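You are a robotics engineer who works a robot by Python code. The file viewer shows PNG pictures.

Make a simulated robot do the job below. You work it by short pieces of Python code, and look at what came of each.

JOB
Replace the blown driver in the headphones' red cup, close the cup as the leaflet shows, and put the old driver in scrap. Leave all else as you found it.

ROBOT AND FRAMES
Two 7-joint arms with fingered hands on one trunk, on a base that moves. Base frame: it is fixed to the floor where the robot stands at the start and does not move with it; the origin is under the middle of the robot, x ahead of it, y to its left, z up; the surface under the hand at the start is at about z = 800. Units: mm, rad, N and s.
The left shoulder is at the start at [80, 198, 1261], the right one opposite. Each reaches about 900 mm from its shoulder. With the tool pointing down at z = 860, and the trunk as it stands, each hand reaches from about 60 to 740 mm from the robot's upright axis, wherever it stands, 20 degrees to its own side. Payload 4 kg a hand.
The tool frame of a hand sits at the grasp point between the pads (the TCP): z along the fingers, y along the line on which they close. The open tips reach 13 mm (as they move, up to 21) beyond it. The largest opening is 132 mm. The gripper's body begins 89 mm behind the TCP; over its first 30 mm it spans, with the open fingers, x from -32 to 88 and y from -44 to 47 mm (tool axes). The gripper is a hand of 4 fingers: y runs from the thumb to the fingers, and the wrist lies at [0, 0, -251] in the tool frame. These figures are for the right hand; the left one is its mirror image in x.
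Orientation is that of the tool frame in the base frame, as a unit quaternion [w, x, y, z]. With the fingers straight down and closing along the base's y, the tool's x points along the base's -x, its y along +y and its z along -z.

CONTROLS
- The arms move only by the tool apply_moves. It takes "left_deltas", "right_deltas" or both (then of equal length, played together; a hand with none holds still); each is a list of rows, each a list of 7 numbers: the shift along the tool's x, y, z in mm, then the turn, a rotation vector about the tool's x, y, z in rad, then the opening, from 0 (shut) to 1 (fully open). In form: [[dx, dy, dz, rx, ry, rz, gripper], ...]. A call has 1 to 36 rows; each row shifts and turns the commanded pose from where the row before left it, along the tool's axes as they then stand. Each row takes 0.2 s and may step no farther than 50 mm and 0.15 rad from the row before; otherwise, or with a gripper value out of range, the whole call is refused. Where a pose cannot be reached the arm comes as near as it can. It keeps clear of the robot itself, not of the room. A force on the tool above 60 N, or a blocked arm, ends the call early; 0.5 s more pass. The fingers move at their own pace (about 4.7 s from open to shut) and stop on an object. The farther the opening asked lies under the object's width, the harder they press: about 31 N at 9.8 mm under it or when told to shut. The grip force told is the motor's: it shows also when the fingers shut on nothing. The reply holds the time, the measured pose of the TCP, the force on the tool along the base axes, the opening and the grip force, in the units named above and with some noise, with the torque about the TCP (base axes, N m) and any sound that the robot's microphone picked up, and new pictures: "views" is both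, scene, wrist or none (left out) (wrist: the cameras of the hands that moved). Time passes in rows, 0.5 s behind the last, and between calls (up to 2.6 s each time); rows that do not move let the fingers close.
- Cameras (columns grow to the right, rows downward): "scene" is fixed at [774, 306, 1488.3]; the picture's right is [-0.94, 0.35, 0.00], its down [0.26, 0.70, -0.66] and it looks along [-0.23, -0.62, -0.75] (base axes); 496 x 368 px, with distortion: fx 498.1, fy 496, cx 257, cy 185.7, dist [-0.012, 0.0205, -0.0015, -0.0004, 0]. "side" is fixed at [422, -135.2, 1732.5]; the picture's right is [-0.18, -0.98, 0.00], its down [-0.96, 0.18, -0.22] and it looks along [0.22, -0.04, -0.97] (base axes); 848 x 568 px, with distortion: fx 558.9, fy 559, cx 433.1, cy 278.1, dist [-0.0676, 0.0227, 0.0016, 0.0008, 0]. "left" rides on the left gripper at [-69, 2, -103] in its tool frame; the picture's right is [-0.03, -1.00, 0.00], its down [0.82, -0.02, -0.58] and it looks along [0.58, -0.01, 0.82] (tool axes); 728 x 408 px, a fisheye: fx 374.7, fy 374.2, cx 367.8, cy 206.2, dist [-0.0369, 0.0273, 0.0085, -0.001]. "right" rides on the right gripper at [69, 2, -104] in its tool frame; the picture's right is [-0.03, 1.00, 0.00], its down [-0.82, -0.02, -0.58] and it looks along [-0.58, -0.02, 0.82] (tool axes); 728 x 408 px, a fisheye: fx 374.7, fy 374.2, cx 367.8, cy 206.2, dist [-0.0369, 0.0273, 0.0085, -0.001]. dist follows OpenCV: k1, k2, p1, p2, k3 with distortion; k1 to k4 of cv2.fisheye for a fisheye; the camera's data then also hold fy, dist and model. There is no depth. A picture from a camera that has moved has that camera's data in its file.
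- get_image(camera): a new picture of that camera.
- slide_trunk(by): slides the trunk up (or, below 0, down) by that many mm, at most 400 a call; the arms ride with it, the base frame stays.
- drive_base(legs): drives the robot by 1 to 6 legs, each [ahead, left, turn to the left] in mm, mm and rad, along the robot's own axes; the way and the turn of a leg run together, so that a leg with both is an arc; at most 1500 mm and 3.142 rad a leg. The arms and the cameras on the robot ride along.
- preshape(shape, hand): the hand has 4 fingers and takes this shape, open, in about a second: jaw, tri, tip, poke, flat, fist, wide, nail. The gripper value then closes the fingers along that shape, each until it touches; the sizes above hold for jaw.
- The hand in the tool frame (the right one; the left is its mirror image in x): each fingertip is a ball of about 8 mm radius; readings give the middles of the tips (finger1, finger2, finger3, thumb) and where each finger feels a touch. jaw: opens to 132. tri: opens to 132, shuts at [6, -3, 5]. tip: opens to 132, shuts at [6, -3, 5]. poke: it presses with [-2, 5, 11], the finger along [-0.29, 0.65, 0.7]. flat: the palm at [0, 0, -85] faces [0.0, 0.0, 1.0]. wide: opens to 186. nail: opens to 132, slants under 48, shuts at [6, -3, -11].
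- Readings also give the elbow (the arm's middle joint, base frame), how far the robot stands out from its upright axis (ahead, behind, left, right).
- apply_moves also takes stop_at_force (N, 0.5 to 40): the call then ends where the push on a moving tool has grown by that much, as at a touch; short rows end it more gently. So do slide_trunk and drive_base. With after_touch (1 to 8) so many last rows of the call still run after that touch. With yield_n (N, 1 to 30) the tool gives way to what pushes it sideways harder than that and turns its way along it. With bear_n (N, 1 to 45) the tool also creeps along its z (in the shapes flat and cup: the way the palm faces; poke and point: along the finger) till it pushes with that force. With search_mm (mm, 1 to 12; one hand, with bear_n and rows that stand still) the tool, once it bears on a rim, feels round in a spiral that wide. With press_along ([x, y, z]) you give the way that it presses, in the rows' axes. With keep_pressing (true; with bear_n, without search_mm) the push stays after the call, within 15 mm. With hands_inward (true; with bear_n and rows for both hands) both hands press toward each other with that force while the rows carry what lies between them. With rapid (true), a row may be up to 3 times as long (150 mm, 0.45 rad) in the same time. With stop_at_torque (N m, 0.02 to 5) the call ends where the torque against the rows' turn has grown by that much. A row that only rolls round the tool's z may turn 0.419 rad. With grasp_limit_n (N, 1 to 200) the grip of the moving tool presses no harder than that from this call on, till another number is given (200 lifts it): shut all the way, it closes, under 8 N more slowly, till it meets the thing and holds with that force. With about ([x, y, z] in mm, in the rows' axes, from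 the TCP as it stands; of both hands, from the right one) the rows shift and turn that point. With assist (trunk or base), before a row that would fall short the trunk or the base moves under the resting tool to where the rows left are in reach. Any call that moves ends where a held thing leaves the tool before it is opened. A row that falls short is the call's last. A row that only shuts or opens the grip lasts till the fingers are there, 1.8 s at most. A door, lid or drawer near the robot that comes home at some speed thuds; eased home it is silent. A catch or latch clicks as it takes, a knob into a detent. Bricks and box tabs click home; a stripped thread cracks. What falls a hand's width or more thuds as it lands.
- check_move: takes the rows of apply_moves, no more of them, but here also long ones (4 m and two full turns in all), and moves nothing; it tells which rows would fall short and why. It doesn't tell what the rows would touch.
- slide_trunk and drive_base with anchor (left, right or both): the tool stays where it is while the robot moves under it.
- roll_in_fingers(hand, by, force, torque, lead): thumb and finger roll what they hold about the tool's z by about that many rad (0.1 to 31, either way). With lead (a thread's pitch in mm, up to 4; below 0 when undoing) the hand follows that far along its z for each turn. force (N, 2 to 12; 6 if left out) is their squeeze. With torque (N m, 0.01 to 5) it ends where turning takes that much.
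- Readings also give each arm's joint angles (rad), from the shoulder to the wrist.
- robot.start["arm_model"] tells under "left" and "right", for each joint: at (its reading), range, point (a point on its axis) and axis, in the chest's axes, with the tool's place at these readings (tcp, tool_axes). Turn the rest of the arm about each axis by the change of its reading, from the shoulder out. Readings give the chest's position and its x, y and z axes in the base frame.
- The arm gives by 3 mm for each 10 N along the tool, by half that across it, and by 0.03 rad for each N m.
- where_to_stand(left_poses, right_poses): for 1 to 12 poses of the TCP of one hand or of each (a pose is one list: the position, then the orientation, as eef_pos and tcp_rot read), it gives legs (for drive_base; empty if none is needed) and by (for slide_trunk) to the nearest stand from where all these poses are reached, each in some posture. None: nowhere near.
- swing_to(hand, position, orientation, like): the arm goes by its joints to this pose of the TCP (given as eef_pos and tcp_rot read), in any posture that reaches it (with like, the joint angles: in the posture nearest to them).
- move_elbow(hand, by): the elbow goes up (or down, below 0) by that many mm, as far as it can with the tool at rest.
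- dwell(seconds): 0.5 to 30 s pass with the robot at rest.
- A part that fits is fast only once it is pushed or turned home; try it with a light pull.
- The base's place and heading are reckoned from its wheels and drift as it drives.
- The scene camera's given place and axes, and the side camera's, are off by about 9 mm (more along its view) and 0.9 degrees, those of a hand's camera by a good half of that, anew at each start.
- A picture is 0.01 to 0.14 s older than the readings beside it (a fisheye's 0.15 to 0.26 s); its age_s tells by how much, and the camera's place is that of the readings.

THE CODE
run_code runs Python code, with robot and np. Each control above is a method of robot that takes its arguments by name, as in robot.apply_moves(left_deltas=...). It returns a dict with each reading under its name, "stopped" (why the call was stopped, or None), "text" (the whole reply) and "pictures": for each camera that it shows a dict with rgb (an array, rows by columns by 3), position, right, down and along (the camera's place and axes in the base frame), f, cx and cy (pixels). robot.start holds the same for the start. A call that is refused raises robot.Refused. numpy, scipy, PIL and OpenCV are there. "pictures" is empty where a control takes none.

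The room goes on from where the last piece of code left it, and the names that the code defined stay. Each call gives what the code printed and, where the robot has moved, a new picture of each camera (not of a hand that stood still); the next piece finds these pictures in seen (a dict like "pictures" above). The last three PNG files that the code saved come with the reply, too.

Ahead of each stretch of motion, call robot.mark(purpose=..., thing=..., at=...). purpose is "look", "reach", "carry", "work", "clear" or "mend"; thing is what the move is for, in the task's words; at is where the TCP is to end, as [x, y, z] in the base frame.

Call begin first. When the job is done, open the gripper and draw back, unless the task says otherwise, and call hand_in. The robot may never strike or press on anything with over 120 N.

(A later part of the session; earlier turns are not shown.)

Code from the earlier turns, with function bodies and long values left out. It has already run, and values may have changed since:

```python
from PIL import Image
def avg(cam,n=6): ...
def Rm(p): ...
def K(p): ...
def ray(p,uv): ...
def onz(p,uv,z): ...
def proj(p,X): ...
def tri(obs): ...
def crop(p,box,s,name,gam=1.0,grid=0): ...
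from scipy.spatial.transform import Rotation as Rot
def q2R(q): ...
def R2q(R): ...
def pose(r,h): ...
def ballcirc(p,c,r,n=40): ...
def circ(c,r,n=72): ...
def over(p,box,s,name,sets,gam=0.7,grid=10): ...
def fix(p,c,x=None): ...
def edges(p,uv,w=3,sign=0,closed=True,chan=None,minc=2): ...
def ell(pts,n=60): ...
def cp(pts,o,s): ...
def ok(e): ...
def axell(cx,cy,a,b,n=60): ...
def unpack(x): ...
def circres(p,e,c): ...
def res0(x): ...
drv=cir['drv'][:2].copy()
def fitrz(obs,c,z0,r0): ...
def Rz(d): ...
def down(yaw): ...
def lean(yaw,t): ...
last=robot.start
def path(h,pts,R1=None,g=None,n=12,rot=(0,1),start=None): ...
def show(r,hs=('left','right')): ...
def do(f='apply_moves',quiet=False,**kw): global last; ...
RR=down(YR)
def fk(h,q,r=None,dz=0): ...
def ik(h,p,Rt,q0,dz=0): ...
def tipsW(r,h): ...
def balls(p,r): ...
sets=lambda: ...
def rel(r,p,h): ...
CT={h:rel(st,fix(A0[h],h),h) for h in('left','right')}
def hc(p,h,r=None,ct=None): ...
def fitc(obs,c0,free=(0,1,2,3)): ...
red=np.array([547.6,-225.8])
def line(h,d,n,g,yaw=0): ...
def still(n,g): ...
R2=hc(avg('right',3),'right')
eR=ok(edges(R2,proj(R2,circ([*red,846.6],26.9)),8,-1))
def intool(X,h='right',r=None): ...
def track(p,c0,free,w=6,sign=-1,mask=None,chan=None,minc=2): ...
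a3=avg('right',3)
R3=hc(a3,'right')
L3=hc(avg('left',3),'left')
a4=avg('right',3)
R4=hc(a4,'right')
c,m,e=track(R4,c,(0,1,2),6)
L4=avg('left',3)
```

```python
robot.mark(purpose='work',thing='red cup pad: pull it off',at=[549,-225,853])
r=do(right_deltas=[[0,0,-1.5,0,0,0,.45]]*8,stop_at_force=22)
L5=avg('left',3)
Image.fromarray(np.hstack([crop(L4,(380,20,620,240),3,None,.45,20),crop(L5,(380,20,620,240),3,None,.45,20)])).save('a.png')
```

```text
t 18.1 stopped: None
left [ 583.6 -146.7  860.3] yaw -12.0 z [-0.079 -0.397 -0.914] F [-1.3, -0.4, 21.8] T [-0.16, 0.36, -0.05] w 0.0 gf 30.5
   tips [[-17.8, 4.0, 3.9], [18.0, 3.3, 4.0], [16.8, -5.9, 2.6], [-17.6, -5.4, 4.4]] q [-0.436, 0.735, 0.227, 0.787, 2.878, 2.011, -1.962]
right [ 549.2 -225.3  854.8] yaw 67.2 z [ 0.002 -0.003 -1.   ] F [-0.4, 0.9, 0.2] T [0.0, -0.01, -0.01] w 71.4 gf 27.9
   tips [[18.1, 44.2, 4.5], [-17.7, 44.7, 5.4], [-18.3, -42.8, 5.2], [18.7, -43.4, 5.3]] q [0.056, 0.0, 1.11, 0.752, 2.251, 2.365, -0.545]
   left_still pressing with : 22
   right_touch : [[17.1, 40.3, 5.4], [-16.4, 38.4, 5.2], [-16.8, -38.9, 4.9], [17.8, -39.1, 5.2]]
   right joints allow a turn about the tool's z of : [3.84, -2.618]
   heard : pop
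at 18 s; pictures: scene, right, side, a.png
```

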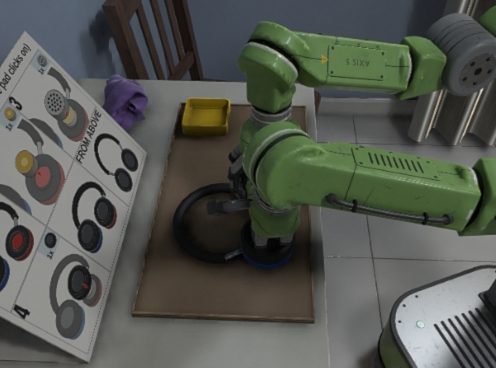

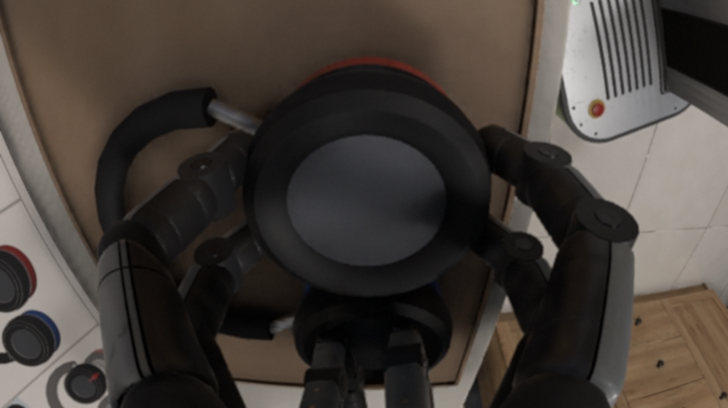

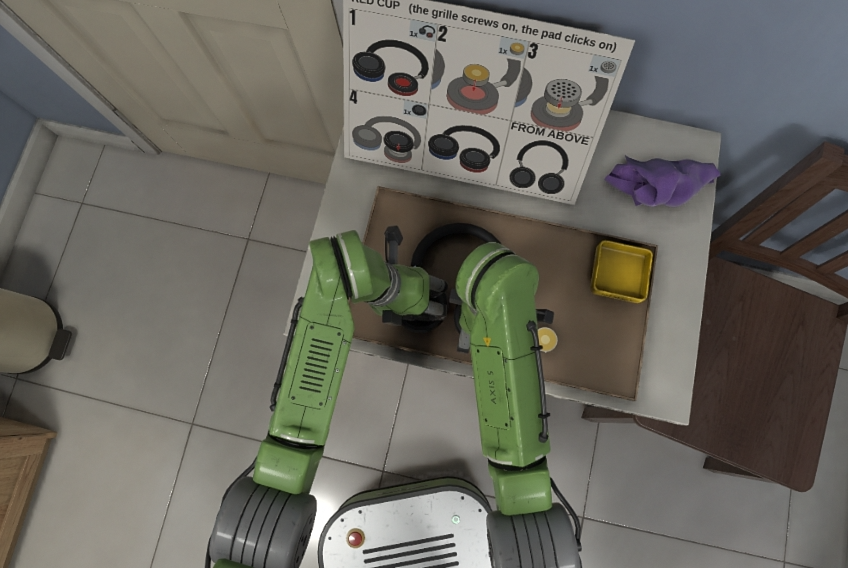

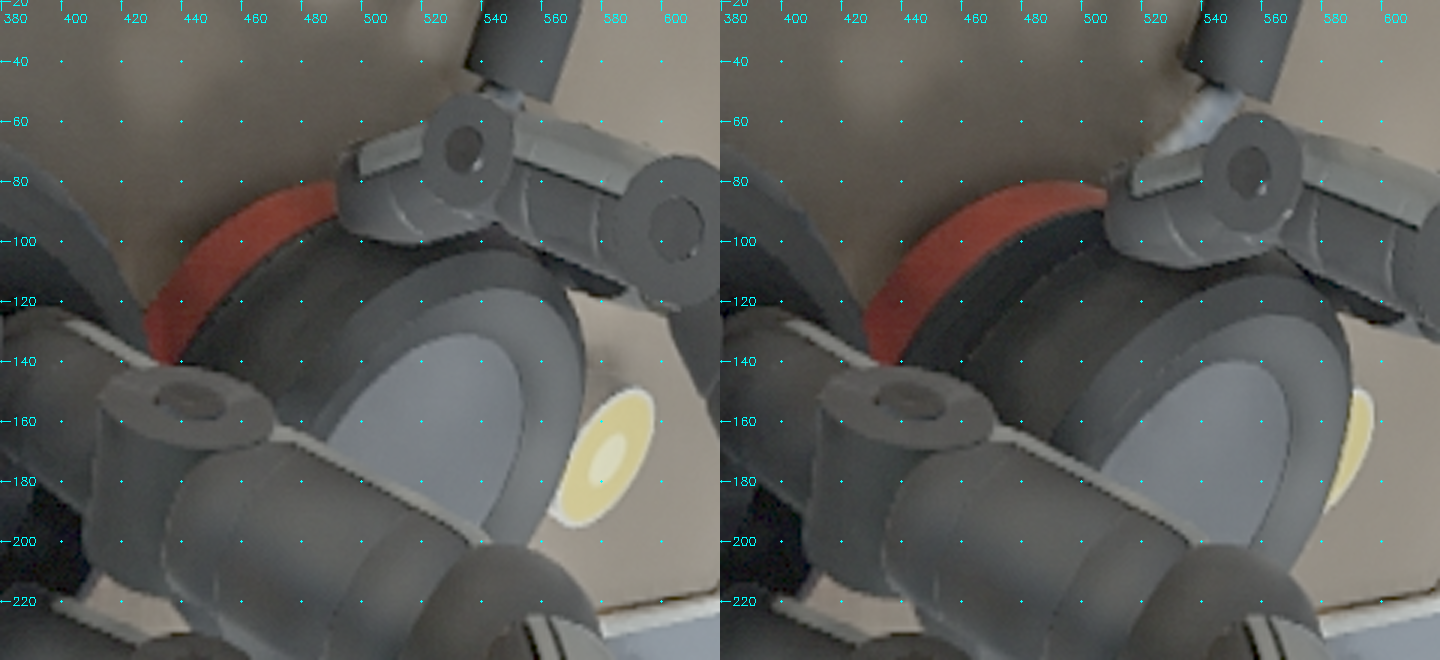

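```python
CMD={'right':(np.array([549.4,-225.6,853.6]),down(67.1))}
def adv(h,rows):
    p,Rr=CMD[h]
    for w in rows: p=p+Rr@np.array(w[:3]);Rr=Rr@Rot.from_rotvec(w[3:6]).as_matrix()
    return p,Rr
def mv(rows,**kw):
    end=adv('right',rows)
    r=do(right_deltas=rows,quiet=True,**kw)
    if r['stopped'] or 'bear_n' in kw or 'yield_n' in kw:
        p,Rr=pose(r,'right')
        if np.linalg.norm(p[:2]-end[0][:2])<2.5 and 'search_mm' not in kw and 'yield_n' not in kw: p[:2]=end[0][:2]
        if np.linalg.norm(Rot.from_matrix(Rr.T@end[1]).as_rotvec())<.012: Rr=end[1]
        end=(p,Rr)
    CMD['right']=end
    show(r,['right']);print('   cmd',end[0],'left',r['left_eef_pos'],r['left_contact_force'])
    return r
def rp(pts,R1=None,g=None,n=12,rot=(0,1)): return path('right',pts,R1,g,n,rot,CMD['right'])
def mark(p,t,at): robot.mark(purpose=p,thing=t,at=[round(float(v),1) for v in at])
padS=np.array([471.,-411.])
rows=rp([[549.4,-225.6,868],[549,-226,884],[*padS,880],[*padS,828]],None,.45,16)
print(robot.check_move(right_deltas=rows)['text'])
mark('carry','red cup pad',[*padS,822])
r=mv(rows)
if not r['stopped']:
    r=mv([[0,0,1.5,0,0,0,.45]]*9,stop_at_force=2.5)
```

```text
every row is in reach
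right fingertips at the last pose, as now bent (base frame): [[423.0, -410.0, 824.0], [437.0, -377.0, 824.0], [517.0, -411.0, 824.0], [504.0, -445.0, 824.0]]
t 21.7 stopped: None
right [ 470.7 -410.9  829.1] yaw 67.3 z [-0.004 -0.001 -1.   ] F [-0.9, -1.1, -0.2] T [-0.01, 0.02, 0.0] w 71.3 gf 28.3
   tips [[18.1, 44.2, 4.5], [-17.7, 44.7, 5.4], [-18.3, -42.8, 5.2], [18.7, -43.4, 5.3]] q [0.496, -0.133, 1.173, 0.77, 2.309, 2.281, -0.927]
   left_still pressing with : 22
   right_touch : [[17.6, 39.1, 5.0], [-16.3, 38.6, 4.7], [-16.2, -38.6, 5.2], [17.0, -38.5, 5.6]]
   right joints allow a turn about the tool's z of : [4.363, -2.269]
   cmd [ 471. -411.  828.] left [583.6, -146.8, 860.3] [-1.5, -0.5, 22.7]
t 23.4 stopped: stopped in row 6 (right hand): the force on the tool changed by as much as was asked; the commanded pose now lies on the row's line, as far along as the tool got
right [ 470.8 -410.1  821.7] yaw 67.3 z [-0.002 -0.001 -1.   ] F [-0.1, -0.4, -0.6] T [-0.02, 0.0, 0.03] w 71.3 gf 28.0
   tips [[18.1, 44.2, 4.5], [-17.7, 44.7, 5.4], [-18.3, -42.8, 5.2], [18.7, -43.4, 5.3]] q [0.497, -0.129, 1.152, 0.775, 2.323, 2.26, -0.915]
   left_still pressing with : 22
   right_touch : [[17.1, 40.3, 4.6], [-16.9, 39.6, 5.4], [-16.6, -39.0, 4.9], [17.1, -39.9, 4.6]]
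   right joints allow a turn about the tool's z of : [4.189, -2.269]
   stopped in row 6 (right hand) : the force on the tool changed by as much as was asked; the commanded pose now lies on the row's line, as far along as the tool got
   cmd [ 471.  -411.   821.7] left [583.6, -146.8, 860.3] [-2.3, 0.9, 23.4]
at 23 s; pictures: scene, right, side
```

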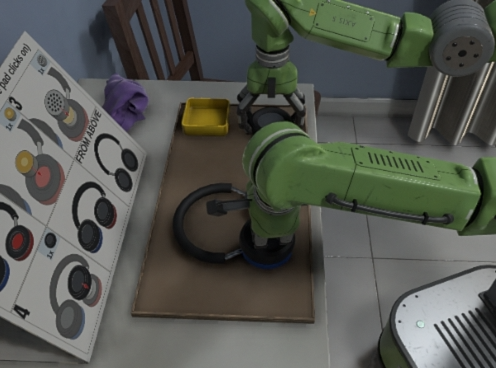

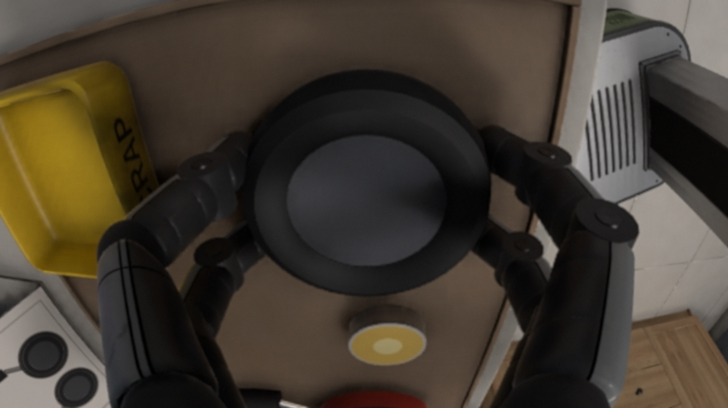

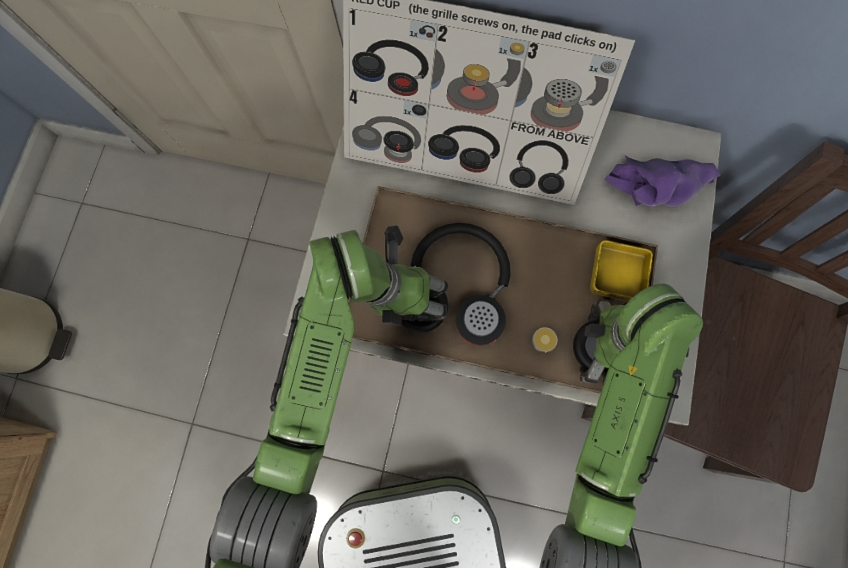

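```python
S6=fix(avg('side'),'side');aL6=avg('left');L6=hc(aL6,'left');L6b=fix(aL6,'left')
print(L6['position'],L6b['position'])
over(S6,(425,275,525,360),11,'a.png',[circ([*red,842],27),circ([*red,828],41)],.6,10)
over(L6,(400,40,620,240),6,'b.png',[circ([*red,842],27),circ([*red,828],41),circ([*drv,821.4],20.3)],.5,10)
```

```text
[ 661.271 -117.421  952.539] [ 659.657 -119.125  952.179]
at 23 s; pictures: a.png, b.png
```

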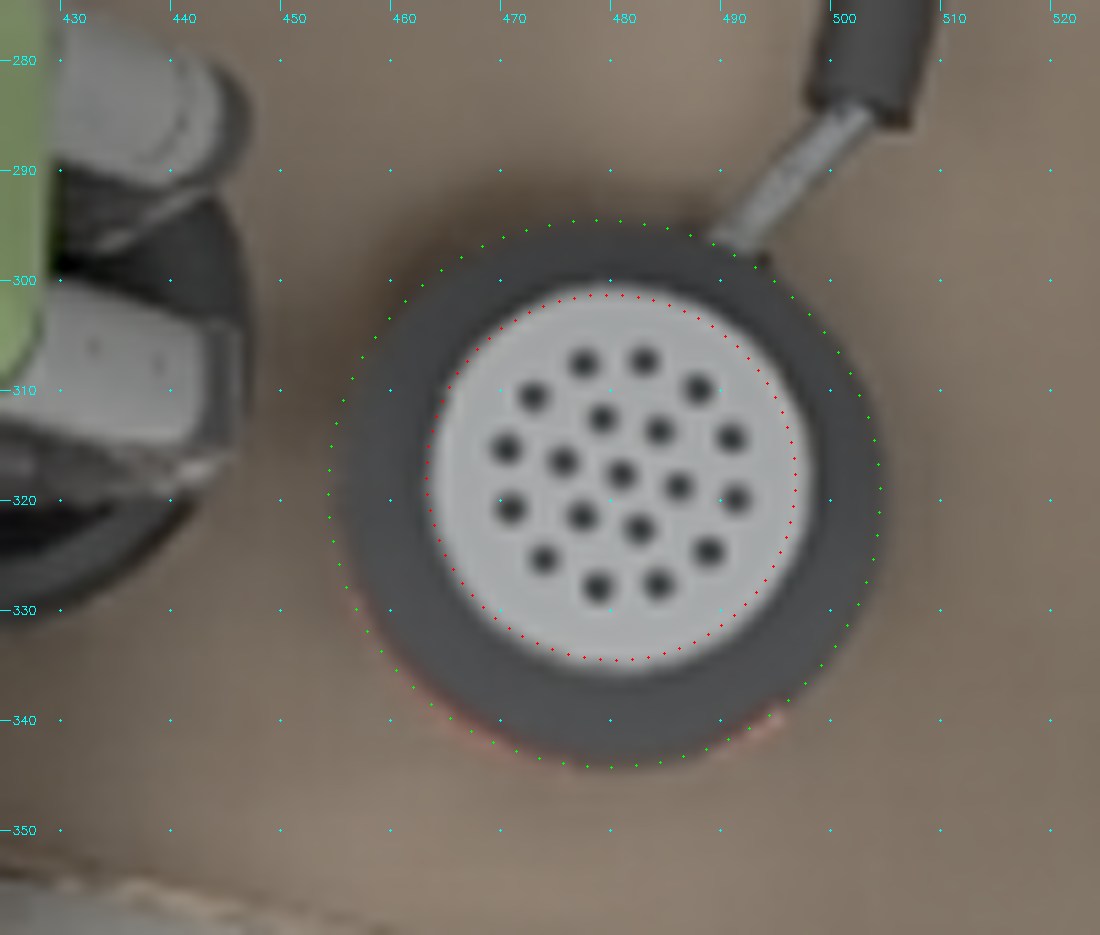

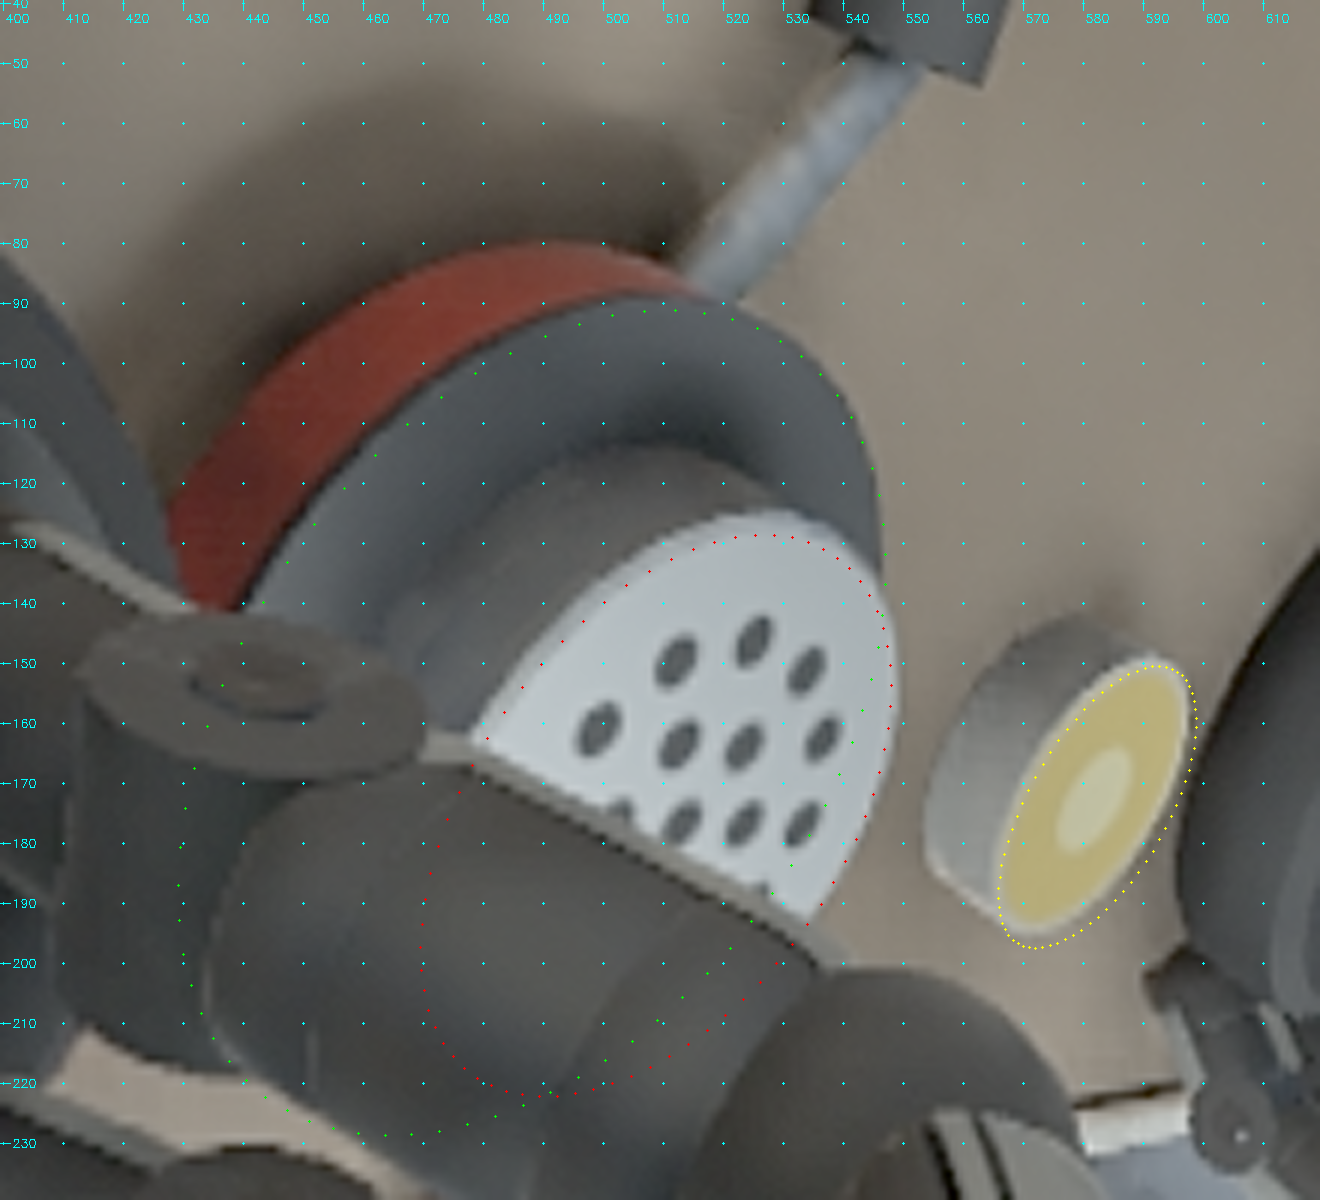

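```python
eS=ok(edges(S6,proj(S6,circ([*red,843],28)),2.5,-1))
mL=lambda e:e[:,1]<156+(e[:,0]-478)*.53
for LL in (L6,L6b):
    eL=ok(edges(LL,proj(L6,circ([*red,843],28)),6,-1,minc=8));eL=eL[mL(eL)]
    c,m=fitc([(S6,eS),(LL,eL)],[*red,843,28]);print('grille',c,m)
    e2=cp([(245,600),(300,505),(380,418),(470,345),(560,304),(650,290),(740,305),(820,365),(865,450),(882,540)],(400,40),6)
    print('baffle',fitc([(LL,e2)],[*c[:2],828,41],(2,3)))
    e3=cp([(385,615),(450,530),(540,468),(640,442),(720,458),(780,495)],(400,40),6)
    print('g bottom',fitc([(LL,e3)],[*c[:2],828,28],(2,3)))
print(tri([(S6,(481.1,317.6)),(L6,(513.3,176.5))]),tri([(S6,(481.1,317.6)),(L6b,(513.3,176.5))]))
def toolcam(p,h):
    q=dict(p);q['position']=CT[h][0];q['right'],q['down'],q['along']=CT[h][1];return q
def onx(p,uv,x):
    d=ray(p,uv);o=p['position'];return o+d*((x-o[0])/d[:,0:1])
print('left joints',onx(toolcam(aL6,'left'),[(209,198),(298,139),(442,153)],-28))
print('right 132',onx(toolcam(a4,'right'),[(617,221),(590,158)],28))
print('right 100',onx(toolcam(a4,'right'),[(622,221),(576,156)],28))
print('right 71',onx(toolcam(a4,'right'),[(608,216),(548,151)],28))
print(tri([(S6,(446,310)),(hc(seen['right'],'right'),(400,407))]))
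```

```text
grille [ 547.493 -227.084  840.53    27.929] 0.15
baffle (array([ 547.493, -227.084,  825.291,   41.727]), 0.22)
g bottom (array([ 547.493, -227.084,  826.836,   29.017]), 0.67)
grille [ 547.123 -226.819  842.819   27.779] 0.12
baffle (array([ 547.123, -226.819,  827.886,   41.26 ]), 0.19)
g bottom (array([ 547.123, -226.819,  829.558,   28.868]), 0.69)
(array([ 547.607, -227.404,  841.526]), [0.2, 0.2]) (array([ 547.382, -227.279,  843.739]), [0.0, 0.0])
left joints [[-28.     36.586 -41.397]
 [-28.     21.807 -12.867]
 [-28.    -15.579 -18.631]]
right 132 [[ 28.     57.911 -49.55 ]
 [ 28.     66.796 -19.598]]
right 100 [[ 28.     59.416 -49.646]
 [ 28.     62.163 -18.613]]
right 71 [[ 28.     56.352 -47.565]
 [ 28.     53.634 -15.944]]
(array([ 563.153, -172.505,  787.942]), [16.3, 16.3])
at 23 s; pictures: none, as the robot has not moved
```

```python
red=np.array([547.8,-226.3])
mark('clear','red cup pad',[*padS,821])
r=mv([[0,0,.4,0,0,0,.70]]*2+still(3,.70))
mark('reach','grille',[*red,872])
rows=rp([[*padS,850],[*padS,880],[*red,886],[*red,870]],down(35),lambda t:.70 if t<.35 else .45,16,rot=(.25,.9))
print(robot.check_move(right_deltas=rows)['text'])
r=mv(rows)
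a7=avg('right',4);R7=hc(a7,'right')
c,m,e=track(R7,[*red,843,27.8],(0,1,2),8,minc=6);print(c,m,len(e),intool(c),rel(last,a7,'right')[0])
over(R7,(200,20,560,330),3.5,'a.png',[circ(c[:3],c[3]),circ([*c[:2],c[2]-15],41.3),balls(R7,last)],.6,20)
```

```text
t 25.9 stopped: None
right [ 469.8 -411.9  822.7] yaw 67.3 z [-0.002 -0.001 -1.   ] F [-0.1, 0.0, 1.5] T [-0.03, -0.12, 0.07] w 91.4 gf 0.1
   tips [[18.4, 52.7, 5.3], [-17.9, 53.1, 5.1], [-18.0, -53.7, 6.0], [19.3, -53.8, 4.7]] q [0.499, -0.133, 1.152, 0.777, 2.325, 2.258, -0.916]
   left_mean force : [-1.63, -0.56, 22.68]
   left_still pressing with : 22
   right_mean force : [-0.17, 0.56, 2.0]
   right_touch : [None, None, [-18.8, -57.1, 14.6], None]
   right joints allow a turn about the tool's z of : [4.189, -2.269]
   cmd [ 471.  -411.   820.9] left [583.6, -146.8, 860.3] [-1.2, 0.7, 22.3]
every row is in reach
right fingertips at the last pose, as now bent (base frame): [[503.0, -193.0, 866.0], [532.0, -172.0, 865.0], [593.0, -260.0, 866.0], [563.0, -281.0, 866.0]]
t 29.5 stopped: None
right [ 549.1 -226.1  870.5] yaw 34.8 z [-0.005 -0.006 -1.   ] F [0.1, 0.4, 0.1] T [-0.02, 0.0, -0.02] w 58.3 gf 0.0
   tips [[18.4, 36.5, 5.4], [-17.9, 37.7, 4.3], [-18.5, -37.3, 5.0], [19.2, -36.6, 5.8]] q [0.056, 0.045, 1.019, 0.876, 2.131, 2.525, -0.101]
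   left_still pressing with : 22
   right joints allow a turn about the tool's z of : [3.316, -3.142]
   cmd [ 547.8 -226.3  870. ] left [583.7, -146.8, 860.3] [-1.6, -0.4, 21.6]
[ 549.904 -226.557  840.345   27.8  ] 0.15 72 [-0.609 -0.773 30.153] [  69.856    1.94  -102.823]
at 30 s; pictures: scene, right, side, a.png
```

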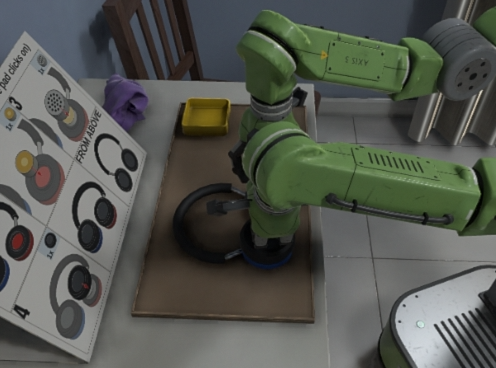

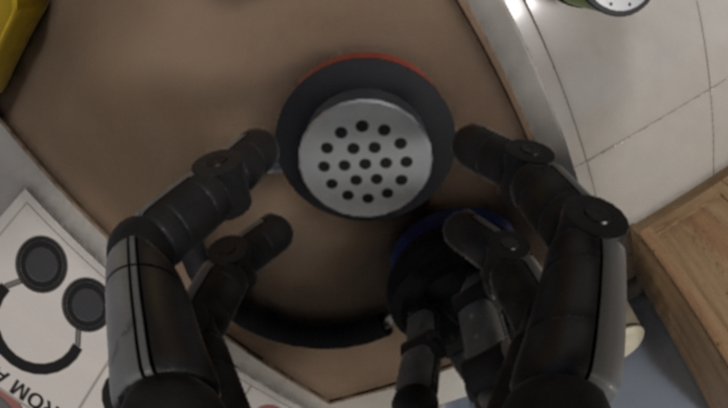

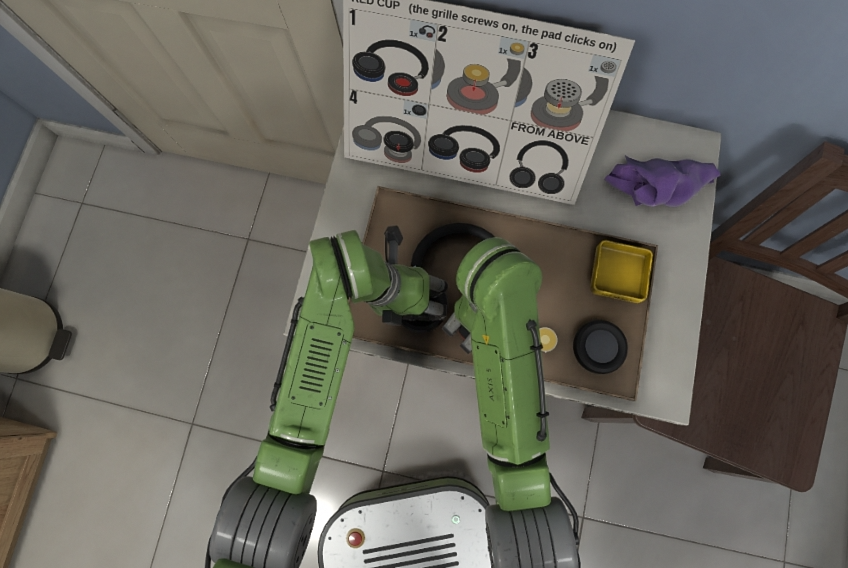

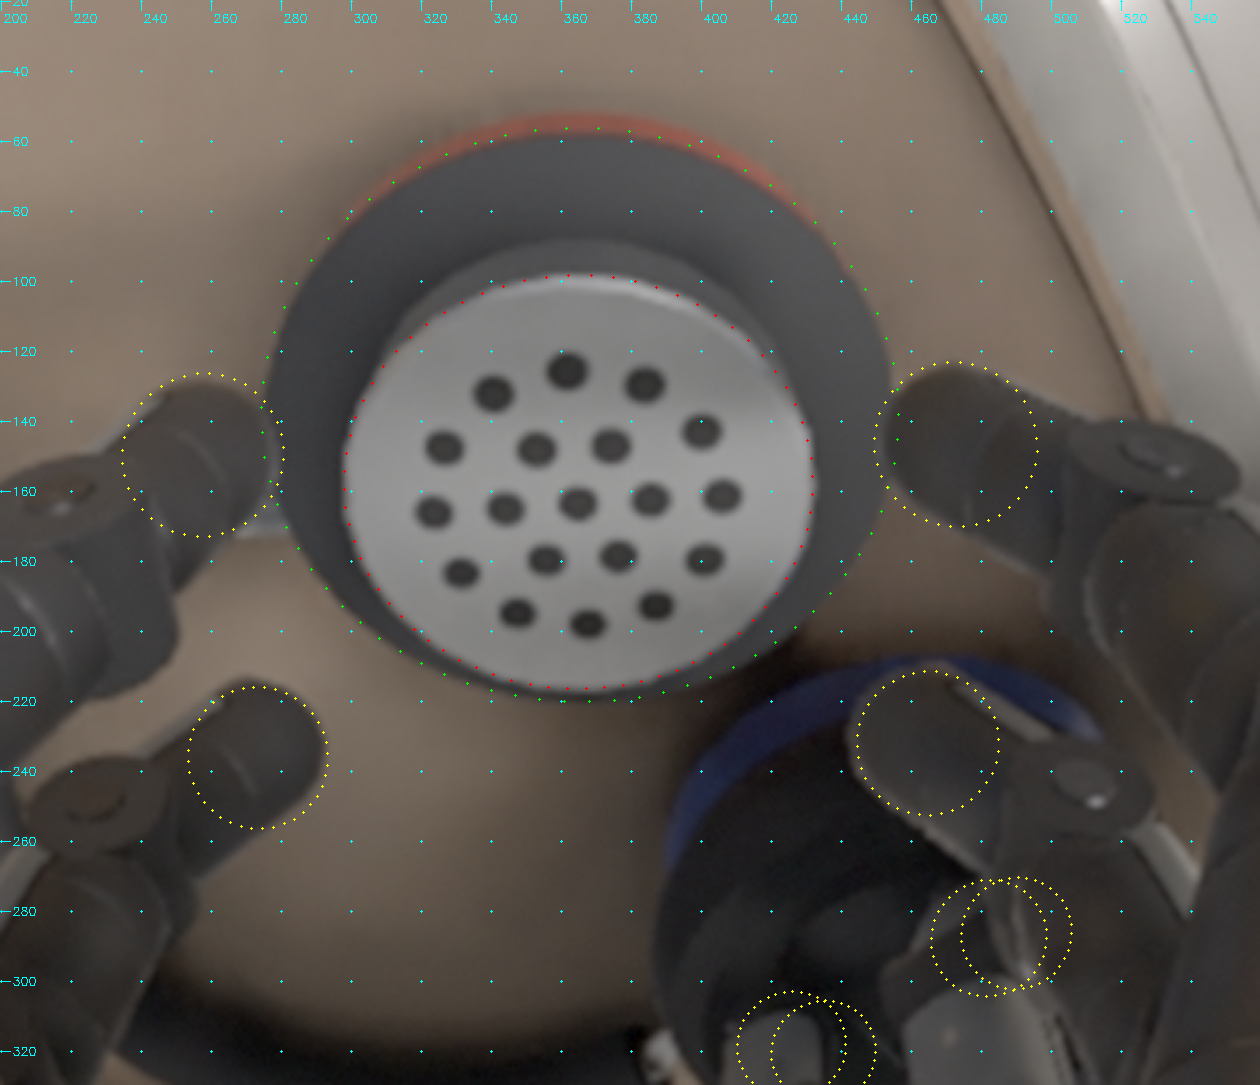

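```python
d=CMD['right'][1]@np.array([-.3,-.7,0]);xy=CMD['right'][0][:2]+d[:2]
mark('reach','grille',[*xy,842])
rows=rp([[*xy,848]],None,.45,5)+[[0,0,1.2,0,0,0,.45]]*9
r=mv(rows,stop_at_force=2.5)
a8=avg('right',4);R8=hc(a8,'right')
c,m,e=track(R8,c,(0,1,2),8,minc=6);print(c,m,len(e),intool(c),rel(last,a8,'right')[0])
over(R8,(200,50,560,330),3.5,'a.png',[circ(c[:3],c[3]),circ([*c[:2],c[2]-15],41.3),balls(R8,last)],.6,20)
L8=avg('left',3);crop(L8,(380,0,728,408),3,'b.png',.5,20);
```

```text
t 33.0 stopped: stopped in row 14 (right hand): the force on the tool changed by as much as was asked; the commanded pose now lies on the row's line, as far along as the tool got
right [ 548.8 -226.8  841. ] yaw 34.8 z [-0.005 -0.006 -1.   ] F [0.3, 0.4, 0.6] T [0.01, -0.01, 0.02] w 58.3 gf 0.1
   tips [[18.4, 36.5, 5.4], [-17.9, 37.7, 4.3], [-18.5, -37.3, 5.0], [19.2, -36.6, 5.8]] q [0.059, 0.061, 0.913, 0.918, 2.206, 2.428, -0.03]
   left_still pressing with : 22
   right_touch : [None, [-17.7, 37.6, 13.6], None, None]
   right joints allow a turn about the tool's z of : [3.316, -3.142]
   stopped in row 14 (right hand) : the force on the tool changed by as much as was asked; the commanded pose now lies on the row's line, as far along as the tool got
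   cmd [ 548.447 -226.701  841.   ] left [583.7, -146.7, 860.3] [-1.2, -0.8, 23.8]
[ 548.75  -226.043  840.986   27.8  ] 0.23 69 [-0.391  0.65   0.01 ] [  68.721    1.137 -104.929]
at 33 s; pictures: scene, right, side, a.png, b.png
```

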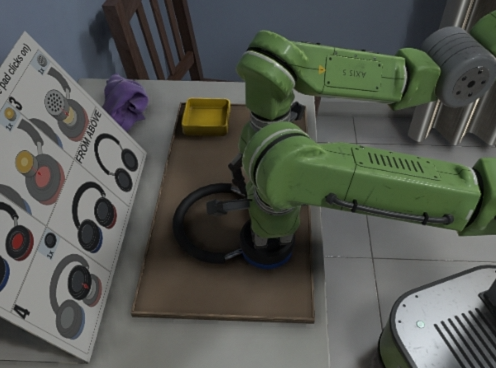

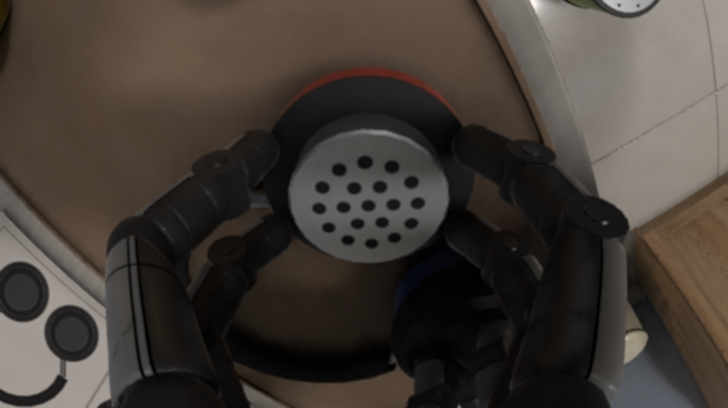

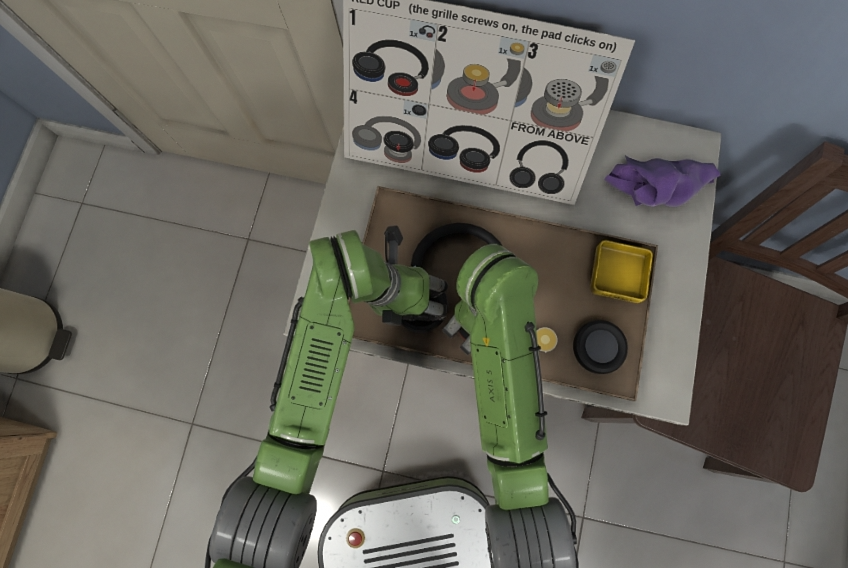

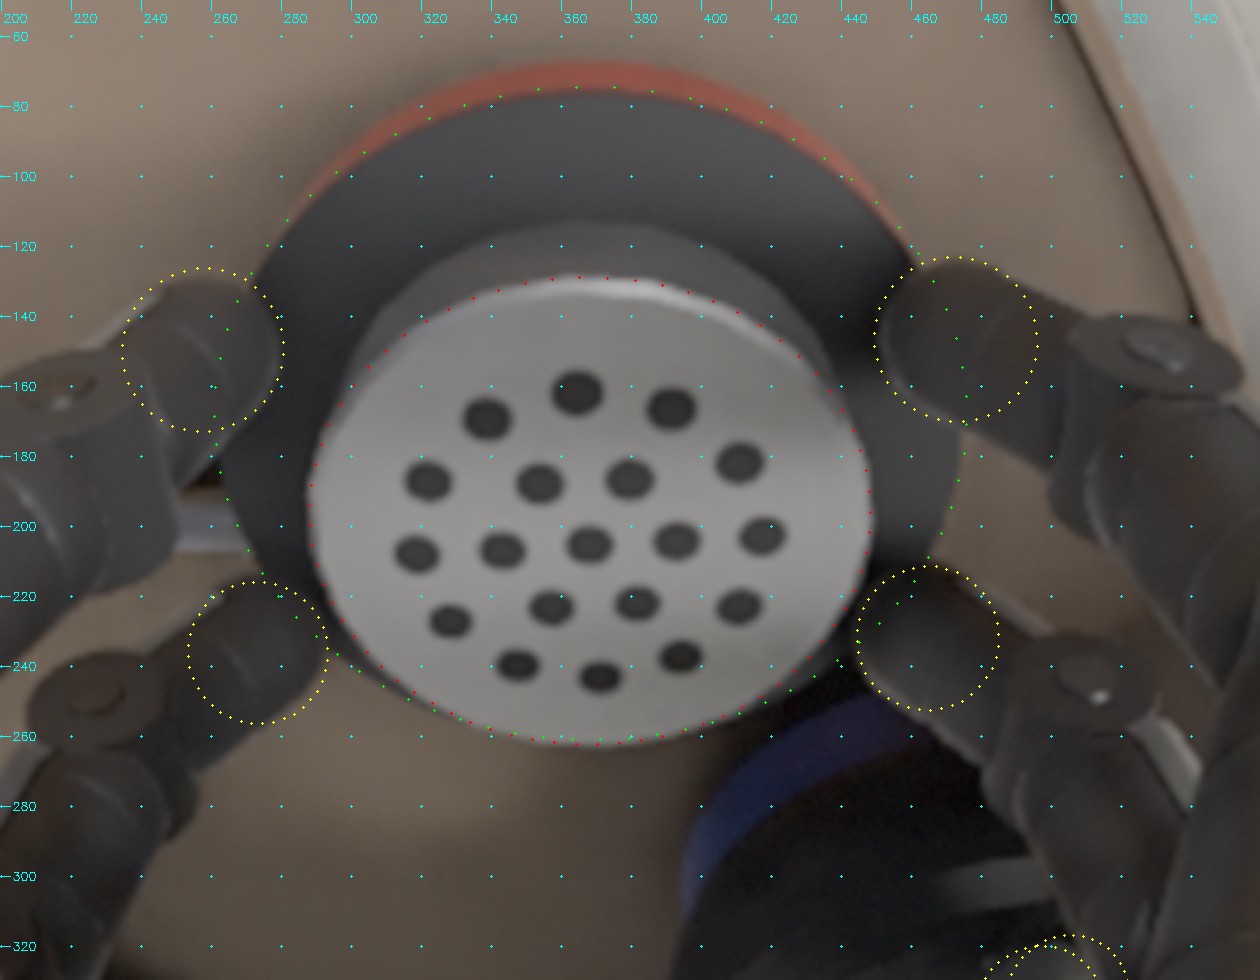

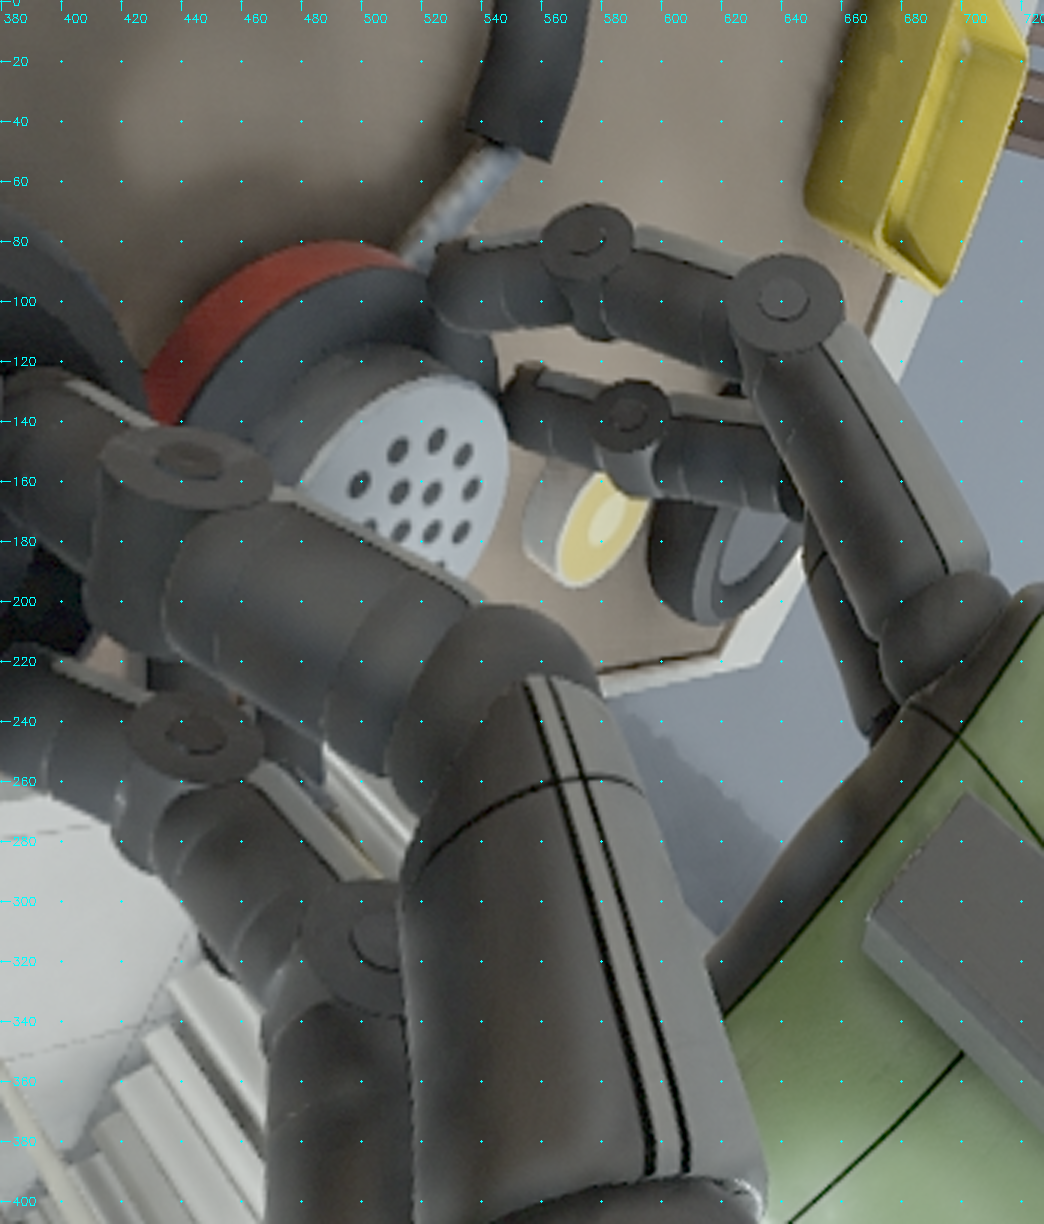

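```python
mark('reach','grille',[548,-226,842])
r=mv([[-.15,.3,-.6,0,0,0,.2]]*2+still(5,.18),grasp_limit_n=25)
def turn(deg,n,dz,g):
    w=np.diff((1-np.cos(np.pi*np.arange(n+1)/n))/2)*.6+.4/n
    return [[0,0,float(-dz*a),0,0,float(-np.radians(deg)*a),float(g)] for a in w]
for deg in(145,-75): print(robot.check_move(right_deltas=turn(deg,16,0,.18))['text'])
a9=avg('right',4);R9=hc(a9,'right')
c,m,e=track(R9,c,(0,1,2),8,minc=6);print(c,m,len(e),intool(c))
print('joints',onx(toolcam(a8,'right'),[(602,215),(529,151)],28))
```

```text
t 34.9 stopped: None
right [ 549.1 -225.6  841.5] yaw 35.2 z [ 0.006  0.002 -1.   ] F [-1.3, -2.2, 0.1] T [0.2, -0.25, 0.13] w 45.9 gf 24.9
   tips [[18.0, 27.1, 4.4], [-18.3, 36.4, 6.7], [-17.5, -36.0, 6.1], [20.1, -25.9, 4.0]] q [0.059, 0.051, 0.915, 0.93, 2.215, 2.424, -0.03]
   left_mean force : [-1.94, 0.69, 23.66]
   left_still pressing with : 22
   right_mean force : [-0.85, -2.14, 0.08]
   right_touch : [[15.9, 23.6, 3.5], [-13.7, 37.0, 15.3], [-14.1, -37.1, 15.2], [16.2, -21.6, 2.4]]
   right joints allow a turn about the tool's z of : [3.316, -3.142]
   cmd [ 548.349 -226.038  842.2  ] left [583.7, -146.7, 860.3] [-2.1, 1.2, 23.3]
every row is in reach
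right fingertips at the last pose, as now bent (base frame): [[566.0, -253.0, 838.0], [530.0, -263.0, 836.0], [530.0, -190.0, 836.0], [568.0, -201.0, 838.0]]
every row is in reach
right fingertips at the last pose, as now bent (base frame): [[552.0, -194.0, 838.0], [586.0, -209.0, 836.0], [539.0, -265.0, 836.0], [517.0, -232.0, 838.0]]
[ 549.397 -225.434  841.418   27.8  ] 0.23 64 [-0.338 -0.035  0.084]
joints [[ 28.     54.806 -47.099]
 [ 28.     47.197 -16.241]]
at 35 s; pictures: scene, right, side
```

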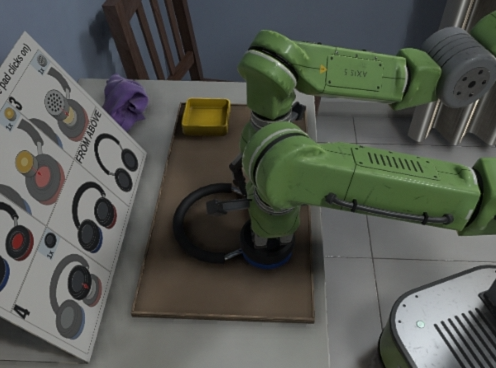

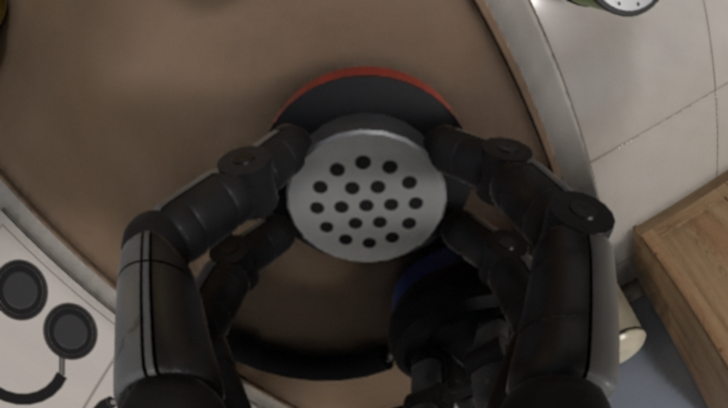

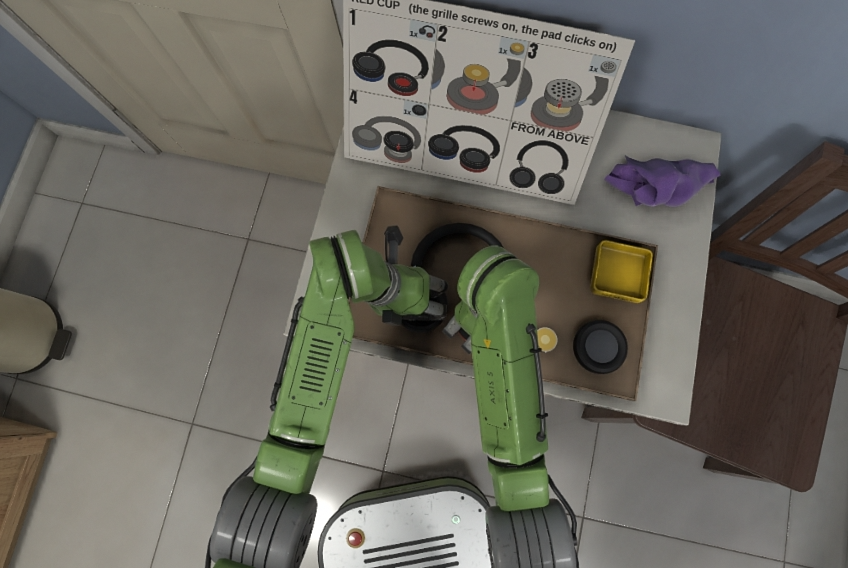

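```python
mark('mend','grille',[548,-226,843.6])
r=mv([[0,0,0,0,0,0,.42]]*2+[[0,0,-.75,0,0,0,.42]]*2+still(1,.42)+still(5,.18),grasp_limit_n=25)
a9=avg('right',4);R9=hc(a9,'right')
c,m,e=track(R9,c,(0,1,2),8,minc=6);print(c,m,len(e),intool(c))
print('joints',onx(toolcam(a8,'right'),[(585,211),(507,147)],28))
L9=avg('left',3);crop(L9,(400,40,660,260),5,'b.png',.5,20);
```

```text
t 38.9 stopped: None
right [ 548.5 -226.9  842. ] yaw 35.3 z [-0.005 -0.004 -1.   ] F [-0.4, -0.8, -4.0] T [0.04, -0.02, 0.13] w 38.5 gf 25.2
   tips [[18.0, 27.1, 4.4], [-18.0, 26.1, 4.4], [-17.4, -25.9, 3.8], [20.1, -25.9, 4.0]] q [0.056, 0.054, 0.923, 0.918, 2.199, 2.436, -0.037]
   left_mean force : [-1.24, -0.41, 22.18]
   left_still pressing with : 22
   right_mean force : [-0.03, -0.35, -0.11]
   right_touch : [[14.6, 23.5, 3.8], [-15.9, 23.2, 4.4], [-15.1, -22.4, 3.6], [17.2, -21.8, 3.7]]
   right joints allow a turn about the tool's z of : [3.316, -3.142]
   cmd [ 548.349 -226.038  843.7  ] left [583.8, -146.6, 860.4] [-2.0, 1.1, 23.1]
[ 548.649 -226.822  841.267   27.8  ] 0.21 63 [-0.171 -0.022  0.732]
joints [[ 28.     50.765 -45.359]
 [ 28.     41.032 -13.97 ]]
at 39 s; pictures: scene, right, side, b.png
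```

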